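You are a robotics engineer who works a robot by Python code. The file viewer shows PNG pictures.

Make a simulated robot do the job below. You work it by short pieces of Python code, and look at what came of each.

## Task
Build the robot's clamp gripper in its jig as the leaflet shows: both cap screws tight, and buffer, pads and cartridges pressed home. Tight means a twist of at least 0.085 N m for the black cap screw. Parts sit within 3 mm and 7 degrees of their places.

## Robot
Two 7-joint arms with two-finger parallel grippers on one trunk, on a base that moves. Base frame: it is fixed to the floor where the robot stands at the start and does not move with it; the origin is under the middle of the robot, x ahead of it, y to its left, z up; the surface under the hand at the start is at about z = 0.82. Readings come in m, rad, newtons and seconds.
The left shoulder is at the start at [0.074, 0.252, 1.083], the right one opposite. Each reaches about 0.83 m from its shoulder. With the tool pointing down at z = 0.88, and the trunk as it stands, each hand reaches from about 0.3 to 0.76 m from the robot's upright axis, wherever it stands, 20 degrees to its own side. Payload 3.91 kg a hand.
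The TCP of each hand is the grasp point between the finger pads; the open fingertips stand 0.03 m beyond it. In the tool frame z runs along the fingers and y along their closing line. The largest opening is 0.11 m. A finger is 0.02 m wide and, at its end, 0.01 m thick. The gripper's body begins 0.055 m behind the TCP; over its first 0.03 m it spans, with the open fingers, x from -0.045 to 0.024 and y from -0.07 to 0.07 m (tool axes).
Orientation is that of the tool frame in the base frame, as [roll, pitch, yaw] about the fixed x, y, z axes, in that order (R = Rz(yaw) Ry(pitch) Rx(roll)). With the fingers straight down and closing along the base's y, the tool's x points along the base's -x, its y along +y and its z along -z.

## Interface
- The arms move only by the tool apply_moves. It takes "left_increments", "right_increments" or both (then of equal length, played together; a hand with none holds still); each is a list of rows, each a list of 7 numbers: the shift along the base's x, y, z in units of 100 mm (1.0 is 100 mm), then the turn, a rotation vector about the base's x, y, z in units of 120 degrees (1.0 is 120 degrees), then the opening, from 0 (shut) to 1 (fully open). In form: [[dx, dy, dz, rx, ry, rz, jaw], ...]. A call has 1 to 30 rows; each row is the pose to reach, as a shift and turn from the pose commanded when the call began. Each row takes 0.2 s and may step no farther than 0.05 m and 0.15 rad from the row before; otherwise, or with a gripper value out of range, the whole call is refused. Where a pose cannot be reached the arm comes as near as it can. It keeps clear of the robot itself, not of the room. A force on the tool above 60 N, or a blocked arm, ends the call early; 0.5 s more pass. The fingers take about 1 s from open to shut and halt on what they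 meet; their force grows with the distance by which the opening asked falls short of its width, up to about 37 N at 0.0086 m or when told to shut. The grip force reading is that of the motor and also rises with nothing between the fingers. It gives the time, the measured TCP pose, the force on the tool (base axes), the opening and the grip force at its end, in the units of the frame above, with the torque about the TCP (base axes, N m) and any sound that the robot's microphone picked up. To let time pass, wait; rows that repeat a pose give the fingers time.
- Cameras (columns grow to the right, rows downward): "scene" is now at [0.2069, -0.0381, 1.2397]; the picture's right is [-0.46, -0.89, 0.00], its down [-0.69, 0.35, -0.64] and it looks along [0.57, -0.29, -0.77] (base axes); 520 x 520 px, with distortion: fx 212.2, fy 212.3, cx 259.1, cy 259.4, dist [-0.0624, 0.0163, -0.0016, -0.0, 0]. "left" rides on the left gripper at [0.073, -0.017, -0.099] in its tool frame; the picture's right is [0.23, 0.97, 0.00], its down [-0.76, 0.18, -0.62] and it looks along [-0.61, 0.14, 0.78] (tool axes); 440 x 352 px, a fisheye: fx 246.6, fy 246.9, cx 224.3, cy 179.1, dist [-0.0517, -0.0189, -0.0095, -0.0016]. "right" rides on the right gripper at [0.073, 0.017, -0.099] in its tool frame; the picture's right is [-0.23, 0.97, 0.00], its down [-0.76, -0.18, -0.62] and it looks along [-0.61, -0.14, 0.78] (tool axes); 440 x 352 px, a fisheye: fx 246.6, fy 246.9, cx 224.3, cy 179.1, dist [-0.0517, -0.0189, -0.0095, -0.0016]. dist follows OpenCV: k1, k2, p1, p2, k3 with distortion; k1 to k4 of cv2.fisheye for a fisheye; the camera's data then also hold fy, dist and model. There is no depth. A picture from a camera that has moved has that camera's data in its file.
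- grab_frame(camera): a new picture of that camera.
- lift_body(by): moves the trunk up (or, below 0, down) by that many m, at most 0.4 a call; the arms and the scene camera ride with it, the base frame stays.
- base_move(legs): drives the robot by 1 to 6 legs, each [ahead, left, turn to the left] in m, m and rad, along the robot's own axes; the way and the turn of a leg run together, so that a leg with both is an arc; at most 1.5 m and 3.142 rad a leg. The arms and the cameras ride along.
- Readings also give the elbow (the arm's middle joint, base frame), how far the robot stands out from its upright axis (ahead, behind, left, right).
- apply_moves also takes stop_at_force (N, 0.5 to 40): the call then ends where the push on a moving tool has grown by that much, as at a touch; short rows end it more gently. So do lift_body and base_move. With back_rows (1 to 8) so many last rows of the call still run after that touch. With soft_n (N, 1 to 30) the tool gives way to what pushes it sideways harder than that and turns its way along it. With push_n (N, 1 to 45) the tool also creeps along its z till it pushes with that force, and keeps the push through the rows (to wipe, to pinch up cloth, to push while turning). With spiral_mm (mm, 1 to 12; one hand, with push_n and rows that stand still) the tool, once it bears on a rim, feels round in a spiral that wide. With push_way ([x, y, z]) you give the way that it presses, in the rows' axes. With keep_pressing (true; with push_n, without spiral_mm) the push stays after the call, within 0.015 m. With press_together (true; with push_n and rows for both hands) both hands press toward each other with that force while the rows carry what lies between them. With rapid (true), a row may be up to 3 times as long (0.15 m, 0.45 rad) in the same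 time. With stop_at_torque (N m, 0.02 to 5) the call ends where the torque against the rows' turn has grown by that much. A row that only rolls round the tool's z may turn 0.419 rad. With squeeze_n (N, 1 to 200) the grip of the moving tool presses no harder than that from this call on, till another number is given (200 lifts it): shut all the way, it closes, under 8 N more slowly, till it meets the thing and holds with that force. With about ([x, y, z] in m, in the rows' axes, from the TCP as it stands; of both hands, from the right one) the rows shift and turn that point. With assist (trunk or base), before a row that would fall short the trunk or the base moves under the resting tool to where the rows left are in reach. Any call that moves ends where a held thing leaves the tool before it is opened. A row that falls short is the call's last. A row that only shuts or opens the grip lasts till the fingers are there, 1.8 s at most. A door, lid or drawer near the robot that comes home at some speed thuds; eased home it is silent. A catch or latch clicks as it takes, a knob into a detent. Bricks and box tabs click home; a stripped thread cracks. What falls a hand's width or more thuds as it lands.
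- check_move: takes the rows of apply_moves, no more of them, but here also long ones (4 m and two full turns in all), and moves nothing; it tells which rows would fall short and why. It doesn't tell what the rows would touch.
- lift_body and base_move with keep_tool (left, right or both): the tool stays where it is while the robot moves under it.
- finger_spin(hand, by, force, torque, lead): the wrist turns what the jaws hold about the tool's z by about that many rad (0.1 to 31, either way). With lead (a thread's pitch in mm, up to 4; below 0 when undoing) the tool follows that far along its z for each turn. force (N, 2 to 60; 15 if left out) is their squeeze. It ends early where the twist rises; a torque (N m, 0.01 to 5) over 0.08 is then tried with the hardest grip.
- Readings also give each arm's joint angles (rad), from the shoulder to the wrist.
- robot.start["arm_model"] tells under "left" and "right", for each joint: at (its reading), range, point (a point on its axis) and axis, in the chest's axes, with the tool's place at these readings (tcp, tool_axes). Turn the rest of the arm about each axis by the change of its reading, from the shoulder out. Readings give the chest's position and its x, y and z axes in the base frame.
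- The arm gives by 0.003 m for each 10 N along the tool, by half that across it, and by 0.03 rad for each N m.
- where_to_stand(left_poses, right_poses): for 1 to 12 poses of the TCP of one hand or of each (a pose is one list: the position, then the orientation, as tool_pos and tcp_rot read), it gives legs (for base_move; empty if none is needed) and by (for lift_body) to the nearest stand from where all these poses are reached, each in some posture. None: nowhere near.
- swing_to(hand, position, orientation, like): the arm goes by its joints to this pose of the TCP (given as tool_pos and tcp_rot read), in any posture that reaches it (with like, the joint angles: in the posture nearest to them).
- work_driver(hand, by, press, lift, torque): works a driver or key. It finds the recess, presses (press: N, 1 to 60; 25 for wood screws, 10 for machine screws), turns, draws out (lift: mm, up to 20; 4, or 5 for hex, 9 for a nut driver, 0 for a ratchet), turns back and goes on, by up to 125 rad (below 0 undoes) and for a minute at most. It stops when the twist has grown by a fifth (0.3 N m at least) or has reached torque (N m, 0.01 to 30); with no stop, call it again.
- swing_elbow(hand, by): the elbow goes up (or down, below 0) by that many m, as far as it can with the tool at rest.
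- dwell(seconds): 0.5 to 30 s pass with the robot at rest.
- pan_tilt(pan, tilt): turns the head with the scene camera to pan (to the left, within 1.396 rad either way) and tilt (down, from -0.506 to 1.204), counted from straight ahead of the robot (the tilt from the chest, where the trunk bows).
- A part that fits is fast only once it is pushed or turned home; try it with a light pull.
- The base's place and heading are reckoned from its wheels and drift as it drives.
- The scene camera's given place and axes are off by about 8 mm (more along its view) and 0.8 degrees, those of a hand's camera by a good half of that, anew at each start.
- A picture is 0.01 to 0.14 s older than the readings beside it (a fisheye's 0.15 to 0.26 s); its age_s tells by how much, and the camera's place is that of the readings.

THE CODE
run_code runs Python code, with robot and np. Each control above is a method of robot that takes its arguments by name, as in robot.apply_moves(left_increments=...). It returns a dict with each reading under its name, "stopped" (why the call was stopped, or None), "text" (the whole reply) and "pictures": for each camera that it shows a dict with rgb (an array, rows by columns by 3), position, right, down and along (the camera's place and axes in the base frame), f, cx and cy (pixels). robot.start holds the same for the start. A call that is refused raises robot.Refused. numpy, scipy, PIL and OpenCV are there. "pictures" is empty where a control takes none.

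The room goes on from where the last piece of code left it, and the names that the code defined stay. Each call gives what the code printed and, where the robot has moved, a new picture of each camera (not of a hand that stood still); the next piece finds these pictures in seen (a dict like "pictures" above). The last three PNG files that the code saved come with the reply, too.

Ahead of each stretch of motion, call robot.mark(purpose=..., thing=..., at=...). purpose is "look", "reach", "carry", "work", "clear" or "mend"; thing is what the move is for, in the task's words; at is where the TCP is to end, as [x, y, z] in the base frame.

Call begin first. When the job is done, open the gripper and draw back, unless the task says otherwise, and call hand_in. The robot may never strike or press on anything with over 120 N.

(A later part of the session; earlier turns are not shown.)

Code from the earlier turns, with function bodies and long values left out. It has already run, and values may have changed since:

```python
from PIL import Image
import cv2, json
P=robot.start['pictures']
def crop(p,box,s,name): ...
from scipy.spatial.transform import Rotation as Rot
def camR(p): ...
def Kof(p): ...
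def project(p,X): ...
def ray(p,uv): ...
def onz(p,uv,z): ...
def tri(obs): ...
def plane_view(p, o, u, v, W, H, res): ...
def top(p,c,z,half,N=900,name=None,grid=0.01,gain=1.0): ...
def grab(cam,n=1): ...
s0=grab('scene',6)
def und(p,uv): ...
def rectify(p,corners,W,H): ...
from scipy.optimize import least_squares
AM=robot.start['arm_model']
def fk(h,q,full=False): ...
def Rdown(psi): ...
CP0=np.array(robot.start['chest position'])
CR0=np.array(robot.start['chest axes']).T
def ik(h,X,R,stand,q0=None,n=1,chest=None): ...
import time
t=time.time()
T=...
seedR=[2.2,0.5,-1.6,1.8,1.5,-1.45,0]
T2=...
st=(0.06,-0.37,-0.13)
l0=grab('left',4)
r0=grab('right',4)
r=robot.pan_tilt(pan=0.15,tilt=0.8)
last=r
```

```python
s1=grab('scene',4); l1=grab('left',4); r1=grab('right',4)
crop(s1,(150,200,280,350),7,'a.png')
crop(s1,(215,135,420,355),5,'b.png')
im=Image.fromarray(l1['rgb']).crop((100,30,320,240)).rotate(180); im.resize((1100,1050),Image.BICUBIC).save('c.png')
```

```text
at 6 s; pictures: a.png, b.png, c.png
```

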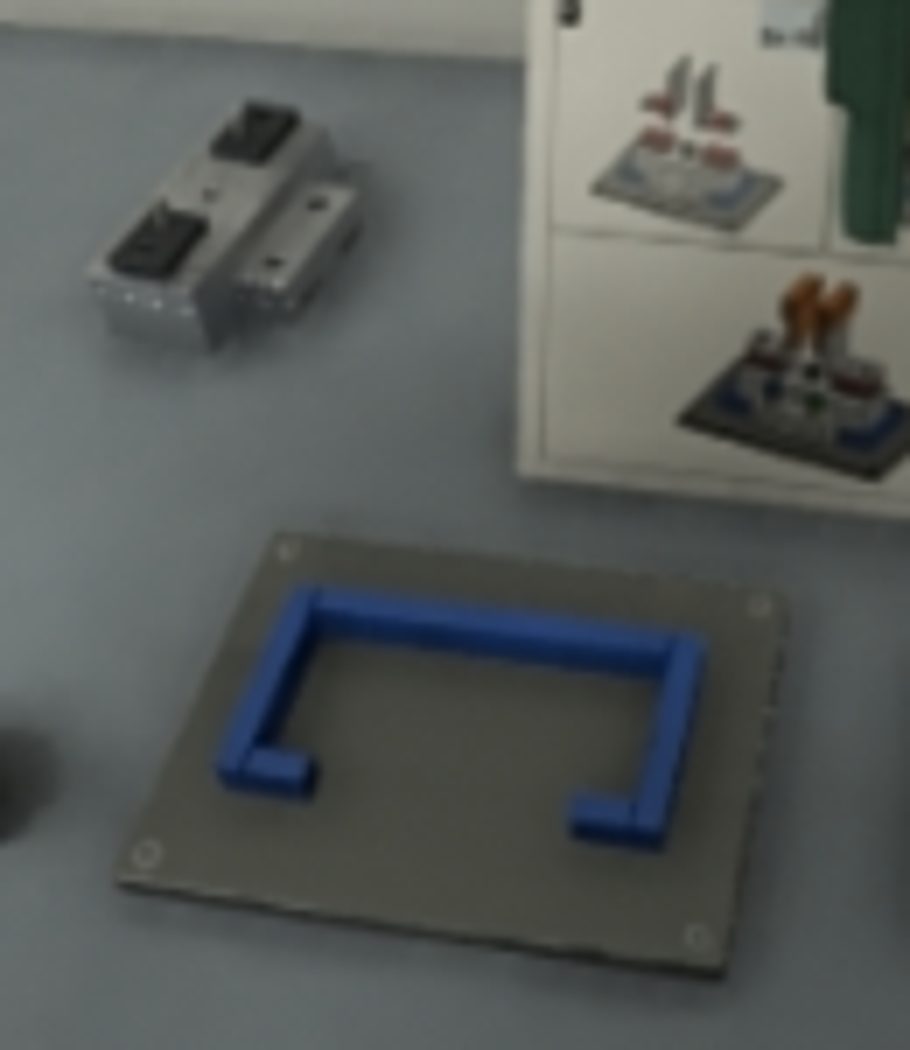

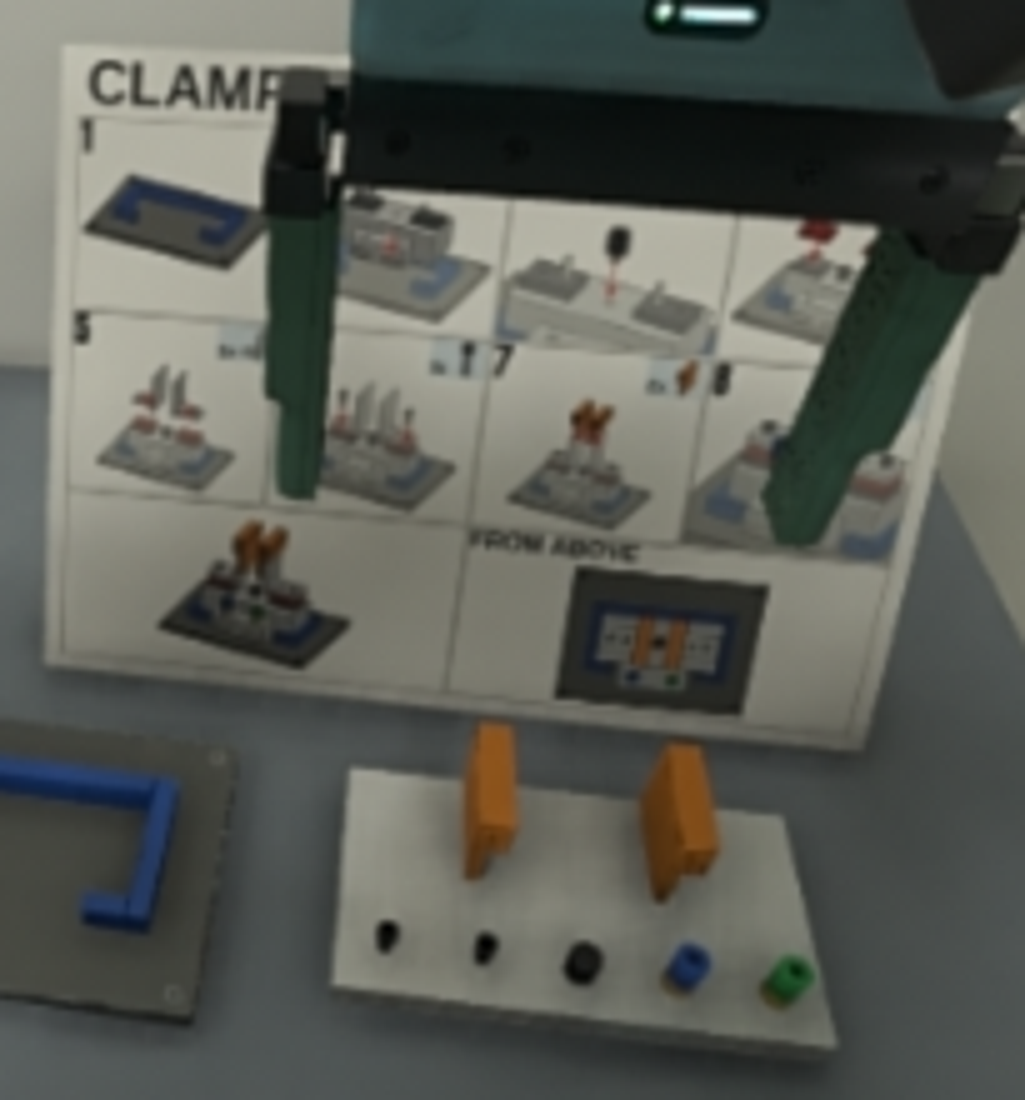

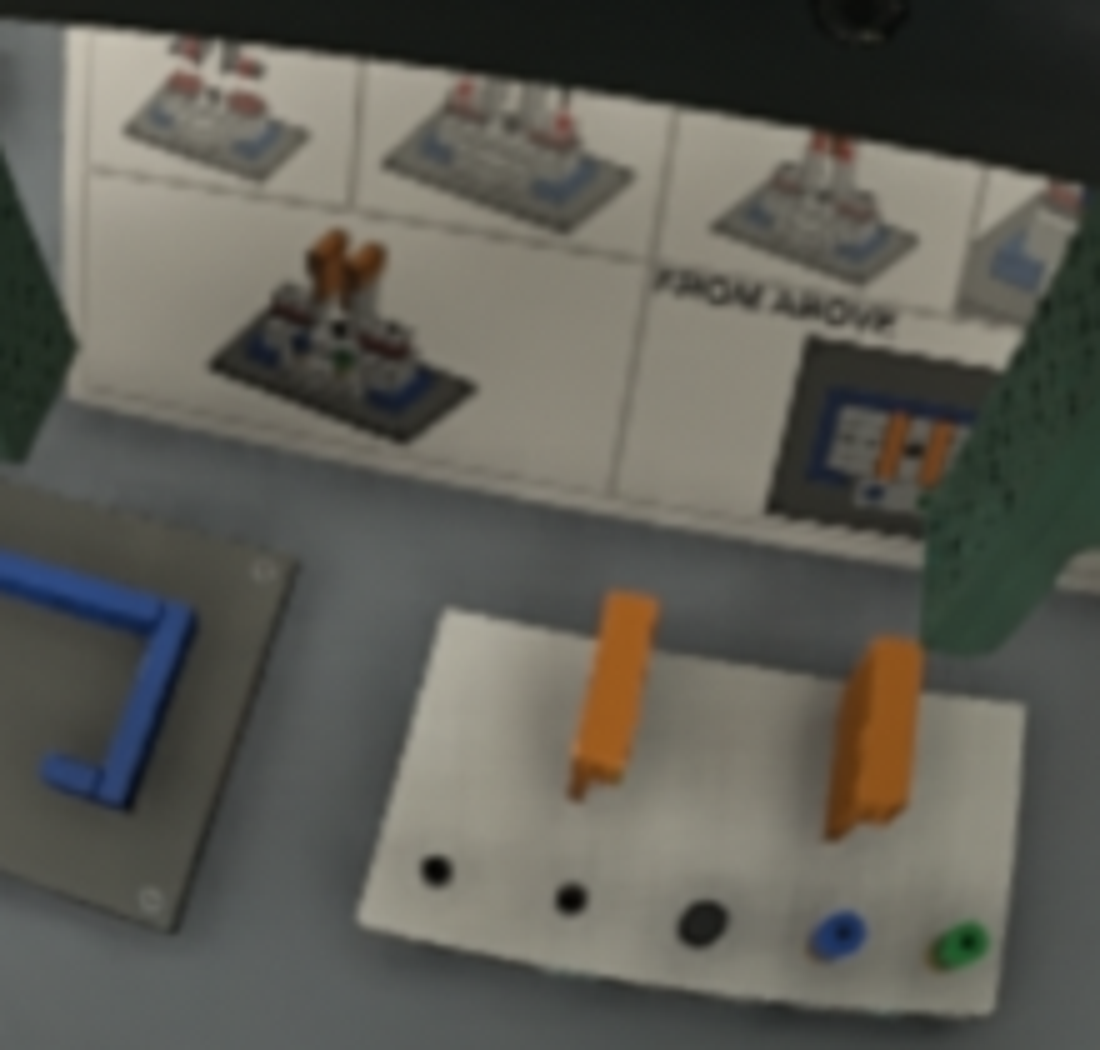

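```python
def px(o,s,pts): return np.array(o)+np.array(pts,float)/s-0.5
print('leaf TL',tri([(s0,(248.3,101.7)),(s1,px((215,135),5,(64,45)))]))
print('leaf BL',tri([(s0,px((235,80),6,(195,818))),(s1,px((215,135),5,(45,664)))]))
print('body',onz(s1,px((150,200),7,[(108,333),(212,352)]),0.82))
print('top',onz(s1,px((150,200),7,[(88,270),(195,290),(330,130),(211,192)]),0.858))
print('ports',onz(s1,px((150,200),7,[(283,285),(358,190),(272,262),(318,204)]),0.848))
print('slide',tri([(s1,px((150,200),7,(158,240))),(s0,px((100,170),4,(423,137)))]))
print('jig',onz(s1,px((150,200),7,[(147,853),(287,550),(761,605),(697,936)]),0.826))
def rd(r,h): return np.array(r[h+'_tool_pos']),Rot.from_euler('xyz',r[h+'_tcp_rot']).as_matrix()
def psi_of(R): return (np.degrees(np.arctan2(-R[1,0],-R[0,0]))+100)%360-100
def show(r,h):
    p,R=rd(r,h); tilt=np.degrees(R[:2,2])
    print(h,'t',r['time'],'pos',p,'psi %.2f'%psi_of(R),'tilt',tilt.round(2),'F',r[h+'_contact_force'],'T',r[h+'_wrist_torque'],'w',r[h+'_gripper_width'],'ff',r[h+'_finger_force'],'q',np.round(r[h+'_joint angles'],2),'stopped:',r['stopped'])
    known=('time','left_','right_','trunk travel','robot x','stands out','chest ','head pan')
    for ln in r['text'].split('\n'):
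        if not ln.startswith(known) or 'mean' in ln: print('   >',ln)
JAW={'left':1.0,'right':1.0}
def bez(pts,n=400):
    t=np.linspace(0,1,n)[:,None,None]; Q=np.array(pts,float)[None].repeat(n,0)
    while Q.shape[1]>1: Q=Q[:,:-1]*(1-t)+Q[:,1:]*t
    return Q[:,0]
def rounded(pts,rad):
    pts=[np.array(p,float) for p in pts]; out=[pts[0]]
    for i in range(1,len(pts)-1):
        a=pts[i-1]-pts[i]; b=pts[i+1]-pts[i]; la=np.linalg.norm(a); lb=np.linalg.norm(b)
        out+=list(bez([pts[i]+a/la*min(rad,la/2),pts[i],pts[i]+b/lb*min(rad,lb/2)],20))
    out.append(pts[-1]); return np.array(out)
def plan(h,pts,psi=None,w=None,v=0.035,rad=0.06,turn=(0,1),R1=None,wspan=(0,1),nmin=2):
    p0,R0=rd(last,h); C=rounded([p0]+list(pts),rad)
    s=np.r_[0,np.cumsum(np.linalg.norm(np.diff(C,axis=0),axis=1))]+np.arange(len(C))*1e-9
    u=np.linspace(0,1,600); X=np.stack([np.interp(u*s[-1],s,C[:,k]) for k in range(3)],1)
    ps0=psi_of(R0); dps=0 if psi is None else psi-ps0
    f=np.clip((u-turn[0])/(turn[1]-turn[0]),0,1); f=0.5*f+0.5*(3*f*f-2*f**3)
    Rt=(R1 if R1 is not None else (R0 if psi is None else Rdown(psi)))
    rest=Rot.from_matrix(Rt@(Rot.from_euler('z',dps,degrees=True).as_matrix()@R0).T).as_rotvec()
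    ang=abs(np.radians(dps))+np.linalg.norm(rest)
    cost=np.r_[0,np.cumsum(np.maximum(np.diff(u)*s[-1]/v,np.diff(f)*ang/0.142)+1e-9)]
    n=max(nmin,int(np.ceil(cost[-1]+ (1.6 if cost[-1]>1.5 else 0.6))))
    wts=np.ones(n)
    if n>=4: wts[[0,-1]]=0.45; wts[[1,-2]]=0.8
    cc=np.cumsum(wts)/wts.sum()*cost[-1]; uu=np.interp(cc,cost,u)
    j0=JAW[h]; j1=j0 if w is None else w/0.11; out=[]
    for a in uu:
        ff=np.interp(a,u,f); x=np.array([np.interp(a,u,X[:,k]) for k in range(3)])
        Rr=Rot.from_rotvec(rest*ff)*Rot.from_euler('z',dps*ff,degrees=True)
        g=np.clip((a-wspan[0])/(wspan[1]-wspan[0]),0,1)
        out.append((x-p0,Rr,j0+(j1-j0)*g))
    return out
def torows(pl,base=None):
    d0,R0=(np.zeros(3),Rot.identity()) if base is None else base[:2]
    return [[float(x) for x in np.r_[(d-d0)*10,(R*R0.inv()).as_rotvec()/(2*np.pi/3),np.clip(j,0,1)]] for d,R,j in pl]
def run(plans,**kw):
    global last
    n=max(len(p) for p in plans.values()); plans={h:p+[p[-1]]*(n-len(p)) for h,p in plans.items()}
    for i in range(0,n,30):
        args={h+'_increments':torows(p[i:i+30],p[i-1] if i else None) for h,p in plans.items()}
        last=robot.apply_moves(**args,**kw)
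        for h,p in plans.items(): JAW[h]=p[min(i+29,n-1)][2]
        if last['stopped']: break
    for h in plans: show(last,h)
    return last
def go(h,pts,psi=None,w=None,kw={},**k): return run({h:plan(h,pts,psi,w,**k)},**kw)
def chk(h,pl): print(len(pl),robot.check_move(**{h+'_increments':torows(pl[:30])})['text'])
chk('left',plan('left',[[0.55,-0.27,0.98]],83))
```

```text
leaf TL (array([ 0.7976, -0.31  ,  1.0901]), [array([-0., -0.]), array([0., 0.])])
leaf BL (array([ 0.6495, -0.2912,  0.8328]), [array([-0.2, -0.4]), array([0.1, 0.5])])
body [[ 0.7415 -0.0996  0.82  ]
 [ 0.7302 -0.1485  0.82  ]]
top [[ 0.7383 -0.1045  0.858 ]
 [ 0.7263 -0.1529  0.858 ]
 [ 0.8373 -0.1832  0.858 ]
 [ 0.7909 -0.1413  0.858 ]]
ports [[ 0.7413 -0.1829  0.848 ]
 [ 0.8059 -0.2007  0.848 ]
 [ 0.756  -0.1746  0.848 ]
 [ 0.7957 -0.1851  0.848 ]]
slide (array([ 0.7443, -0.1351,  0.8675]), [array([0.1, 0.4]), array([-0.2, -0.4])])
jig [[ 0.4968 -0.1934  0.826 ]
 [ 0.6189 -0.209   0.826 ]
 [ 0.597  -0.3831  0.826 ]
 [ 0.4739 -0.3662  0.826 ]]
13 every row is in reach
at 6 s; pictures: scene
```

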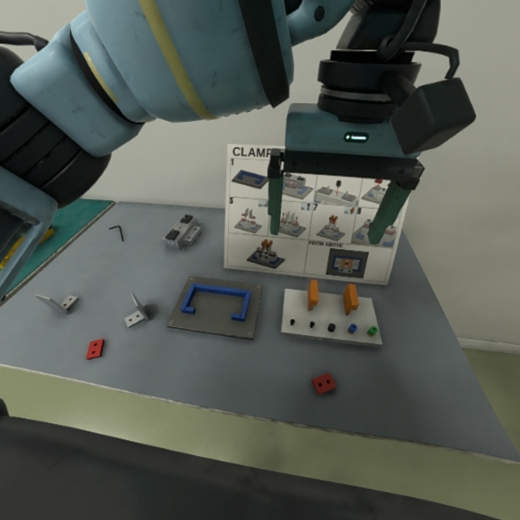

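```python
PICS={}
def snap(h,name,n=3):
    p=grab(h,n)
    if h!='scene': p['tcp'],p['R']=rd(last,h); p['w']=last[h+'_gripper_width']
    p['cam']=h; p['name']=name; PICS[name]=p; return p
for nm,p,h in [('l1',l1,'left'),('r1',r1,'right')]:
    p['tcp'],p['R']=rd(last,h); p['cam']=h; p['name']=nm; PICS[nm]=p
s1['cam']='scene'; s1['name']='s1'; PICS['s1']=s1
robot.mark(purpose='reach',thing='gripper body',at=[0.785,-0.155,0.865])
go('left',[[0.56,-0.28,0.98]],83)
l2=snap('left','l2'); s2=snap('scene','s2')
crop(l2,(60,0,380,250),3.5,'a.png')
crop(s2,(215,135,420,295),6,'b.png')
```

```text
left t 8.6 pos [ 0.5597 -0.2806  0.9807] psi 83.23 tilt [ 0.08 -0.12] F [-0.2, 0.4, -0.4] T [0.0, 0.0, 0.02] w 0.1099 ff 0.0 q [ 2.39  0.67 -1.66  1.87 -1.34  1.58 -0.36] stopped: None
   > left joints allow a turn about the tool's z of: [2.618, -3.491]
at 9 s; pictures: scene, left, a.png, b.png
```

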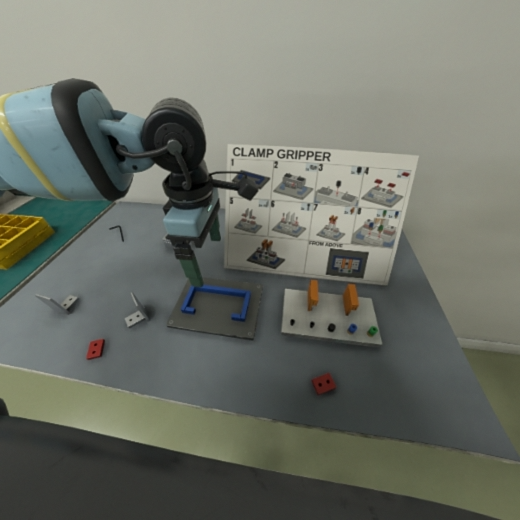

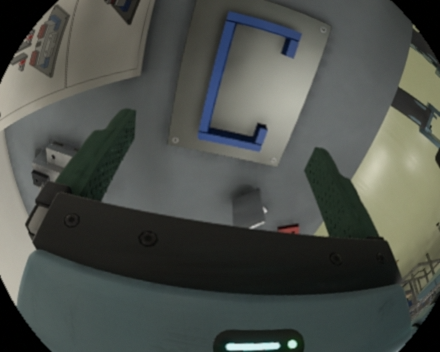

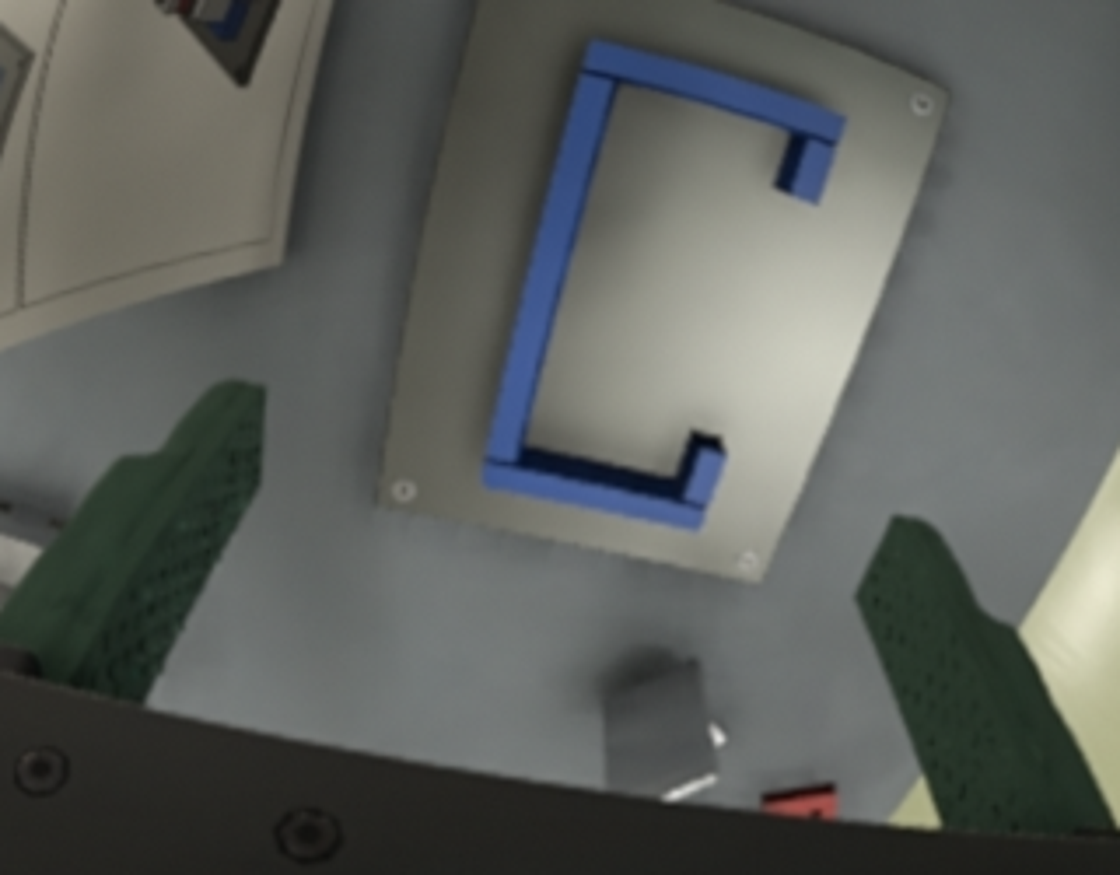

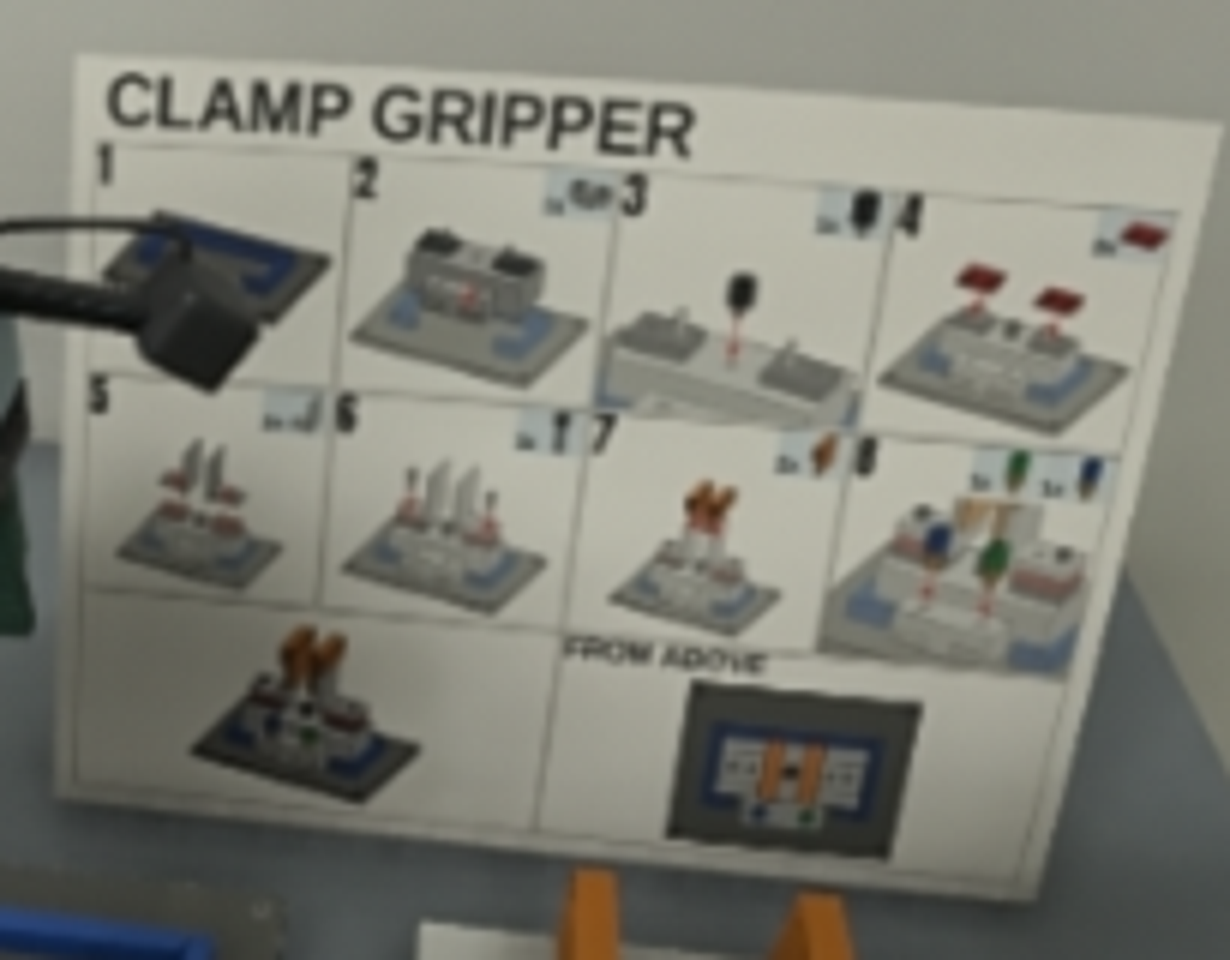

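```python
pl=plan('left',[[0.62,-0.18,0.98],[0.782,-0.156,0.955]],166,rad=0.08)
chk('left',pl)
run({'left':pl})
l3=snap('left','l3'); s3=snap('scene','s3')
crop(l3,(120,0,360,200),5,'a.png')
```

```text
13 every row is in reach
left t 11.7 pos [ 0.781  -0.1546  0.9555] psi 165.68 tilt [-0.3   0.23] F [-0.5, -0.3, 0.0] T [0.0, 0.0, -0.03] w 0.1099 ff 0.0 q [ 2.28  0.44 -1.79  0.72 -1.36  1.6   0.15] stopped: None
   > left joints allow a turn about the tool's z of: [3.142, -2.793]
at 12 s; pictures: scene, left, a.png
```

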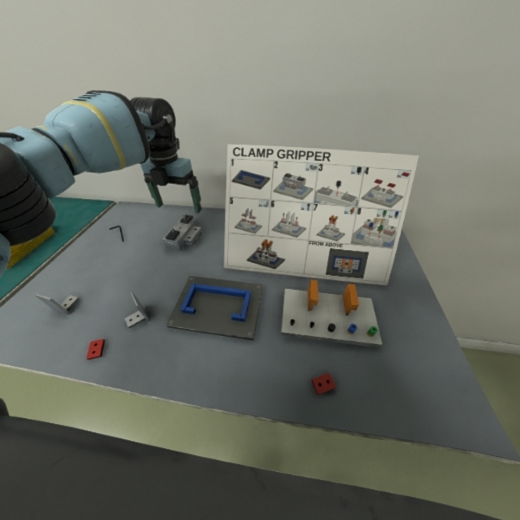

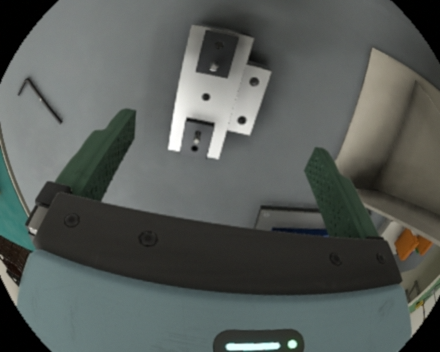

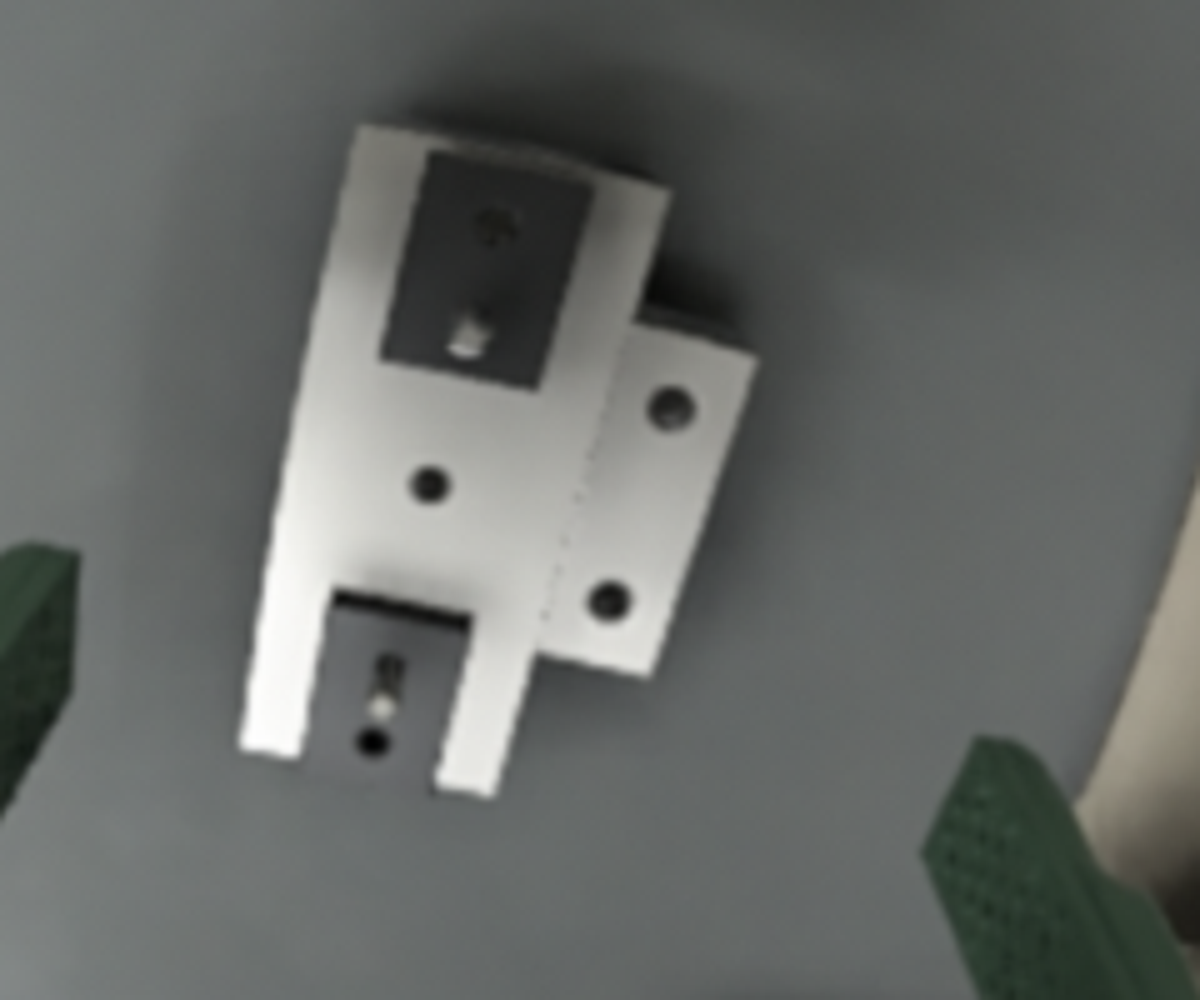

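```python
for nm,p,h in [('l0',l0,'left'),('r0',r0,'right')]:
    p['tcp'],p['R']=rd(robot.start,h); p['cam']=h; p['name']=nm; p['stand0']=True; PICS[nm]=p
s0['cam']='scene'; s0['name']='s0'; s0['stand0']=True; PICS['s0']=s0
for nm in ['l0','l1','l2','l3','r0','r1']:
    p=PICS[nm]; print(nm,p['R'].T@(p['position']-p['tcp']),Rot.from_matrix(p['R'].T@camR(p)).as_rotvec())
for nm in ['s1','s2','s3']: print(PICS[nm]['position'],PICS[nm]['along'],PICS[nm]['right'])
def blob(p,uv,r=3.5,sign=-1,ch=None):
    g=p['rgb'].astype(float); g=g.mean(2) if ch is None else g[...,ch]
    c=np.array(uv,float); yy,xx=np.mgrid[:g.shape[0],:g.shape[1]]
    for it in range(8):
        d=np.hypot(xx-c[0],yy-c[1]); ring=(d>r)&(d<r+1.5); bg=np.median(g[ring])
        w=np.clip(sign*(g-bg),0,None)*np.clip(r+0.5-d,0,1); w=np.clip(w-0.2*w.max(),0,0.55*w.max())
        c=np.array([(w*xx).sum(),(w*yy).sum()])/w.sum()
    return c
def sheet(items,name,half=12,s=8,cols=6,gain=1.0):
    n=len(items); W=2*half*s; out=np.zeros((W*((n+cols-1)//cols),W*cols,3),np.uint8)
    for i,(pn,lab,uv) in enumerate(items):
        M=np.array([[1/s,0,uv[0]-half],[0,1/s,uv[1]-half]])
        t=cv2.warpAffine(PICS[pn]['rgb'],M,(W,W),flags=cv2.INTER_CUBIC|cv2.WARP_INVERSE_MAP).astype(float)
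        t=np.clip((t-t.min())*255/(t.max()-t.min()+1),0,255).astype(np.uint8)
        cv2.drawMarker(t,(W//2,W//2),(0,255,0),cv2.MARKER_CROSS,8,1); cv2.putText(t,pn+' '+lab,(2,12),0,0.45,(255,255,0),1)
        out[i//cols*W:(i//cols+1)*W,i%cols*W:(i%cols+1)*W]=t
    Image.fromarray(out).save(name)
OBS={}
def ob(pn,lab,uv,r=None,sign=-1,ch=None,sig=None):
    uv=np.array(uv,float) if r is None else blob(PICS[pn],uv,r,sign,ch)
    OBS[(pn,lab)]=(uv,sig or (0.25 if r else 0.6)); return uv
# holes
for lab,u in [('spL_near',(845,121)),('spL_far',(848,160)),('jA_out',(695,271)),('jA_in',(661,289)),('jB_out',(1073,457))]: ob('l0',lab,px((0,20),4,u),3,ch=0)
for lab,u in [('spL_near',(1227,84)),('spL_far',(1230,111)),('jA_out',(1149,220)),('jA_in',(1128,243)),('spR_l',(272,132)),('spR_r',(241,152))]: ob('r0',lab,px((100,90),4,u),2.5,ch=0)
for lab,u in [('b_c',(430,484)),('b_pfar',(671,408)),('b_pnear',(609,601))]: ob('l3',lab,px((120,0),5,u),6.5)
for lab,u in [('b_c',(211,192)),('b_pfar',(318,204)),('b_pnear',(272,262))]: ob('s1',lab,px((150,200),7,u),2)
for lab,u in [('J_nl',(147,853)),('J_fl',(287,550)),('J_fr',(761,605)),('J_nr',(697,936))]: ob('s1',lab,px((150,200),7,u),sig=0.4)
for lab,u in [('J_nl',(748,561)),('J_fl',(404,490)),('J_nr',(922,103))]: ob('l2',lab,px((60,0),3.5,u),sig=0.4)
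for lab,u in [('J_nl',(482,240)),('J_fr',(181,402)),('J_nr',(195,187))]: ob('l0',lab,px((0,20),4,u),sig=0.4)
for lab,u in [('J_fr',(634,467)),('J_nr',(634,263))]: ob('r0',lab,px((100,90),4,u),sig=0.4)
crop(l1,(240,40,440,240),6,'a.png'); crop(s1,(20,210,170,370),7,'b.png')
o=Image.new('RGB',(1300,1000))
def cr(p,box,s): 
    im=Image.fromarray(p['rgb']).crop(box); return im.resize((int(im.width*s),int(im.height*s)),Image.BICUBIC)
o.paste(cr(l3,(0,65,80,135),6),(0,0)); o.paste(cr(l3,(245,195,325,245),6),(0,450)); o.paste(cr(r1,(340,45,440,185),6),(500,0)); o.paste(cr(s1,(305,365,345,400),6),(0,770)); o.save('c.png')
```

```text
l0 [ 0.073  -0.0162 -0.0996] [-0.5681 -0.4496  1.2867]
l1 [ 0.0741 -0.016  -0.099 ] [-0.5674 -0.4515  1.2865]
l2 [ 0.0725 -0.0174 -0.0985] [-0.5651 -0.4502  1.288 ]
l3 [ 0.0747 -0.0181 -0.0997] [-0.571  -0.4498  1.2851]
r0 [ 0.0734  0.0171 -0.1001] [-0.4792 -0.6028  1.7218]
r1 [ 0.0739  0.0162 -0.0988] [-0.4774 -0.6054  1.7252]
[ 0.2791 -0.3899  1.2466] [ 0.6974  0.0102 -0.7167] [ 0.0147 -0.9999  0.    ]
[ 0.2789 -0.3899  1.2471] [ 0.6974  0.0103 -0.7166] [ 0.0148 -0.9999  0.    ]
[ 0.2788 -0.3898  1.2473] [ 0.6974  0.0103 -0.7166] [ 0.0148 -0.9999  0.0001]
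at 12 s; pictures: a.png, b.png, c.png
```

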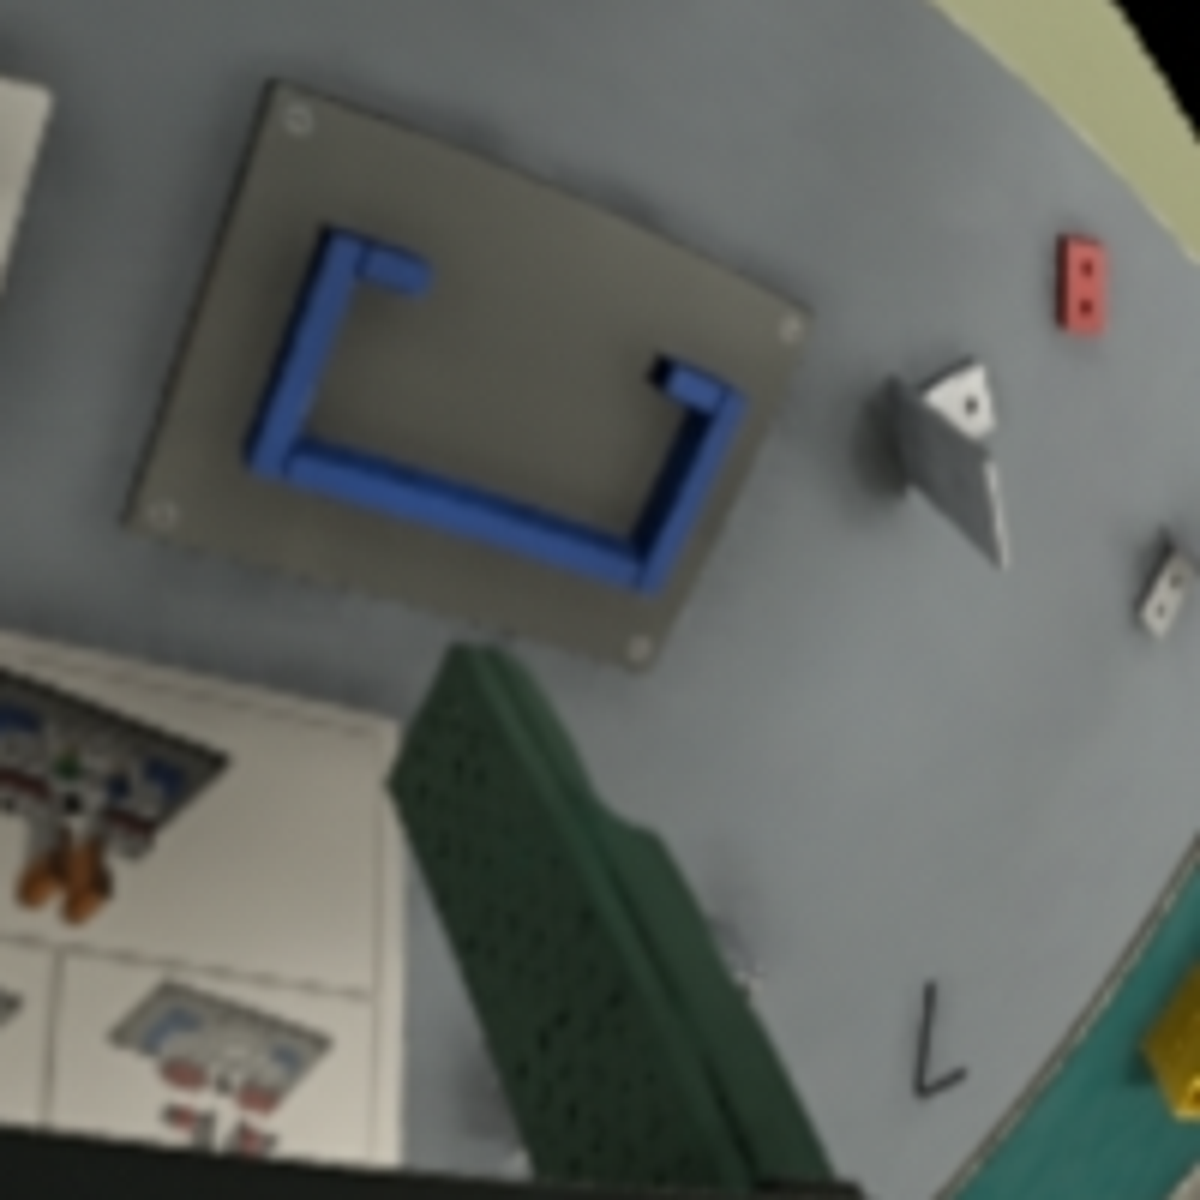

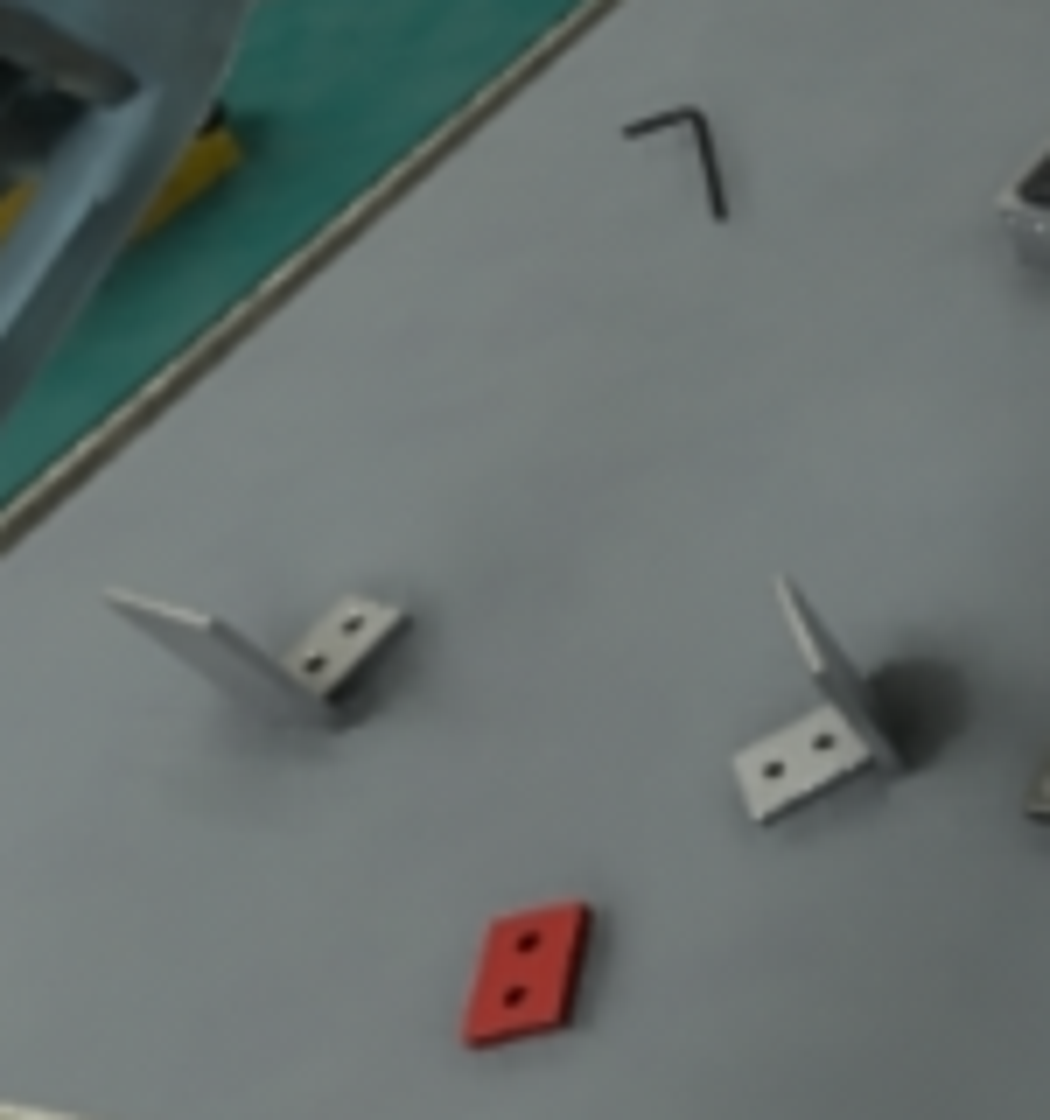

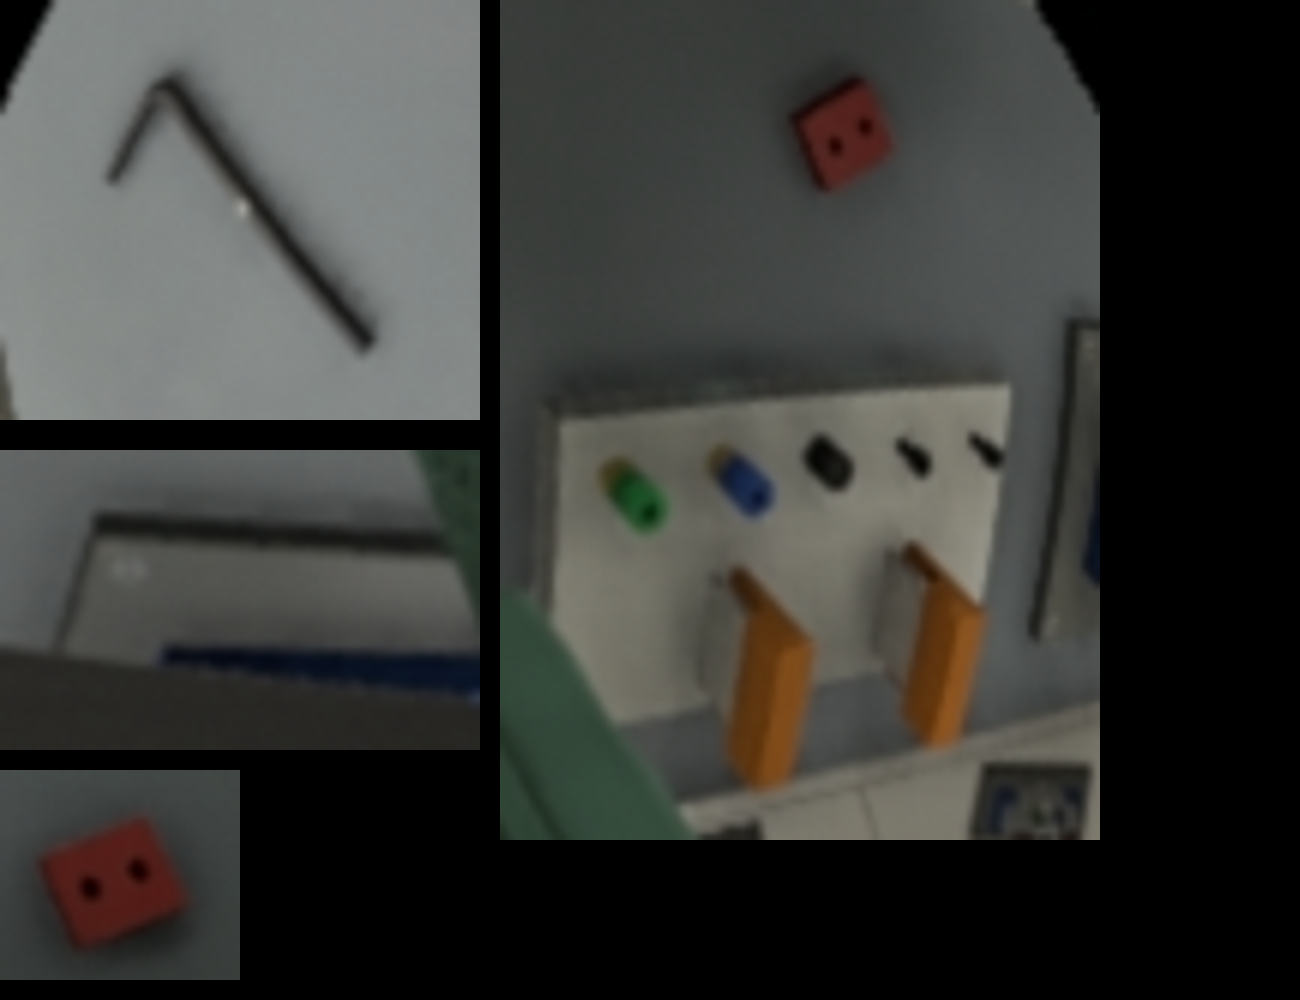

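```python
MR={h:Rot.from_rotvec(np.mean([Rot.from_matrix(PICS[n]['R'].T@camR(PICS[n])).as_rotvec() for n in ns],0)).as_matrix() for h,ns in [('left',['l0','l1','l2','l3']),('right',['r0','r1'])]}
MT={'left':np.array([0.073,-0.017,-0.099]),'right':np.array([0.073,0.017,-0.099])}
print(MR['left'].T,MR['right'].T)
def implied(p):
    h=p['cam']; R=Rot.from_matrix(camR(p)).as_matrix()@MR[h].T; return p['position']-R@MT[h],R
c=l1['tcp'].copy(); Rc=Rdown(np.degrees(-0.132))
cm={'l1':(c.copy(),Rc.copy())}
c=c+np.array([0.56,-0.28,0.98])-l1['tcp']; Rc=Rdown(83)@l1['R'].T@Rc; cm['l2']=(c.copy(),Rc.copy())
c=c+np.array([0.782,-0.156,0.955])-l2['tcp']; Rc=Rdown(166)@l2['R'].T@Rc; cm['l3']=(c.copy(),Rc.copy())
def d(R): return np.r_[psi_of(R),np.degrees(R[:2,2])].round(2)
for n in ['l0','l1','l2','l3','r0','r1']:
    p=PICS[n]; a,R=implied(p); print(n,'cam',a,d(R),'read',p['tcp'],d(p['R']),'cmd',(cm[n][0],d(cm[n][1])) if n in cm else '')
cp=np.array(last['chest position']); crr=np.array(last['chest axes']).T
a,R=fk('left',last['left_joint angles']); print('fk',cp+crr@a,d(crr@R))
rr=grab('right'); rr['cam']='right'; a,R=implied(rr); print(a,d(R),rd(last,'right')[0],d(rd(last,'right')[1]))
print(last['text'])
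```

```text
[[ 0.228   0.9737 -0.    ]
 [-0.7611  0.1783 -0.6236]
 [-0.6072  0.1422  0.7817]] [[-0.2276  0.9738  0.0006]
 [-0.7611 -0.1775 -0.6239]
 [-0.6074 -0.1425  0.7815]]
l0 cam [ 0.431  -0.0297  1.1062] [ 0.04 -0.08  0.06] read [ 0.431  -0.0306  1.1056] [ 0.03 -0.06  0.03] cmd 
l1 cam [ 0.4823 -0.4597  1.1074] [-7.67 -0.02 -0.02] read [ 0.4832 -0.4607  1.1073] [-7.65 -0.05  0.04] cmd (array([ 0.4832, -0.4607,  1.1073]), array([-7.56,  0.  ,  0.  ]))
l2 cam [ 0.5604 -0.2803  0.9801] [83.14  0.15 -0.24] read [ 0.5597 -0.2806  0.9807] [83.23  0.08 -0.12] cmd (array([ 0.56, -0.28,  0.98]), array([83.09,  0.04,  0.05]))
l3 cam [ 0.7827 -0.1542  0.9563] [165.78  -0.42   0.14] read [ 0.781  -0.1546  0.9555] [165.68  -0.3    0.23] cmd (array([ 0.7823, -0.1554,  0.9543]), array([165.86,  -0.18,  -0.01]))
r0 cam [ 0.3091 -0.3924  1.0749] [-0.03  0.05  0.07] read [ 0.3095 -0.3927  1.0739] [-0.15  0.06  0.03] cmd 
r1 cam [ 0.3127 -0.8037  1.0751] [-7.72  0.   -0.01] read [ 0.3137 -0.8028  1.0753] [-7.6   0.    0.03] cmd 
fk [ 0.7828 -0.1552  0.9565] [165.77  -0.34   0.19]
[ 0.3126 -0.8036  1.0752] [-7.72 -0.   -0.02] [ 0.3136 -0.8027  1.0753] [-7.6   0.    0.03]
time: 11.7
left_tool_pos: [0.781, -0.1546, 0.9555]
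left_tcp_rot: [-3.139, 0.006, -0.25]
left_contact_force: [-0.5, -0.3, 0.0]
left_wrist_torque: [0.0, 0.0, -0.03]
left_gripper_width: 0.1099
left_finger_force: 0.0
left_joint angles: [2.285, 0.435, -1.791, 0.719, -1.358, 1.602, 0.154]
left_elbow: [0.4892, -0.0622, 1.1296]
right_tool_pos: [0.3136, -0.8027, 1.0753]
right_tcp_rot: [3.141, 0.0, 3.009]
right_contact_force: [-0.5, -0.5, -0.7]
right_wrist_torque: [0.0, 0.0, 0.0]
right_gripper_width: 0.1101
right_finger_force: 0.0
right_joint angles: [0.763, 1.761, 0.344, 2.26, 2.094, -1.868, 0.782]
right_elbow: [0.0688, -0.9568, 1.1593]
left joints allow a turn about the tool's z of: [3.142, -2.793]
trunk travel left (down, up): [-0.347, 0.167]
robot x, y, heading: [0.0583, -0.3729, -0.132]
stands out: [0.789, 0.307, 0.433, 0.652]
chest position: [0.1166, -0.3814, 1.0946]
chest axes: [[0.8506, -0.1142, -0.5133], [0.133, 0.9911, -0.0001], [0.5088, -0.0682, 0.8582]]
head pan, tilt: [0.148, 0.799]
at 12 s; pictures: none, as the robot has not moved
```

```python
for lab,u in [('J_nr',(298,119)),('J_nl',(791,327)),('J_fl',(639,648)),('J_fr',(163,514))]: ob('l1',lab,px((240,40),6,u),sig=0.4)
for lab,u in [('spL_near',(1086,268)),('spL_far',(1085,306)),('jA_out',(971,404))]: ob('l1',lab,px((240,40),6,u),2,ch=0)
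for lab,u in [('jB_in',(1175,578)),('jB_out',(1161,610)),('k_long',(931,983)),('k_short',(966,1072)),('k_c',(922,1090))]: ob('l1',lab,px((240,40),6,u))
for lab,u in [('spL_near',(514,996)),('spL_far',(527,942)),('jA_out',(773,770)),('jA_in',(824,741)),('jB_in',(315,664)),('jB_out',(352,625))]: ob('s1',lab,px((20,210),7,u),2.2,ch=0)
for lab,u in [('k_long',(721,220)),('k_short',(623,133)),('k_c',(695,113))]: ob('s1',lab,px((20,210),7,u))
for lab,u in [('k_long',(370,347)),('k_short',(110,183)),('k_c',(167,84))]: ob('l3',lab,px((0,65),6,u))
ob('l3','J_fl',px((245,195),6,(128,570-450)))
ob('l0','k_long',px((0,20),4,(896,776)))
ob('s0','k_long',px((100,170),4,(201,241))); ob('s0','k_c',px((100,170),4,(121,202)))
for lab,u in [('spL_near',(490,566)),('spL_far',(473,545)),('jA_out',(519,431)),('jA_in',(532,411)),('spR_l',(1147,336)),('spR_r',(1159,322))]: ob('s0',lab,px((100,170),4,u),2.0,ch=0)
for lab,u in [('spR_l',(90,888-770)),('spR_r',(138,871-770))]: ob('s1',lab,px((305,365),6,u),3,ch=0)
for lab,u in [('spR_l',(865-500,127)),('spR_r',(835-500,146))]: ob('r1',lab,px((340,45),6,u),2,ch=0)
ob('r1','green',px((340,45),6,(150,514)),sig=0.4); ob('r1','blue',px((340,45),6,(258,499)),sig=0.4)
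ob('s1','green',px((215,135),5,(795,969)),sig=0.4); ob('s1','blue',px((215,135),5,(692,957)),sig=0.4)
ob('l1','green',px((100,30),5,(1100-967,1050-942)),sig=0.4); ob('l1','blue',px((100,30),5,(1100-844,1050-932)),sig=0.4)
for pn,o_,s_,d_ in [('s1',(215,135),5,{'T_nl':(332,984),'T_fl':(350,768),'T_fr':(783,816),'T_nr':(836,1047)}),('l1',(100,30),5,{'T_nl':(1100-357,1050-920),'T_fl':(1100-447,1050-608),'T_fr':(1100-1026,1050-706),'T_nr':(1100-993,1050-1015)}),('r1',(340,45),6,{'T_nl':(510,384),'T_nr':(60,420)}),('r0',(100,90),4,{'T_nl':(486,304),'T_fl':(506,488)})]:
    for lab,u in d_.items(): ob(pn,lab,px(o_,s_,u))
# blue wall outer top corners
for pn,o_,s_,d_ in [('l2',(60,0),3.5,{'W_fr':(592,40),'W_nr':(846,118),'W_fl':(483,484),'W_nl':(699,530)}),('l1',(240,40),6,{'W_fr':(251,466),'W_nr':(334,232),'W_fl':(659,595),'W_nl':(748,400)}),('s1',(150,200),7,{'W_fr':(706,640),'W_nr':(665,827),'W_fl':(298,587),'W_nl':(216,766)})]:
    for lab,u in d_.items(): ob(pn,lab,px(o_,s_,u))
sheet([(pn,lab,v[0]) for (pn,lab),v in OBS.items()],'a.png',half=8,s=8,cols=10)
o=Image.new('RGB',(1320,1140)); o.paste(cr(l3,(0,90,440,280),3),(0,0)); o.paste(cr(r1,(0,100,440,290),3),(0,570)); 
Image.fromarray((255*(np.array(o)/255.)**0.6).astype(np.uint8)).save('b.png')
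```

```text
at 12 s; pictures: a.png, b.png
```

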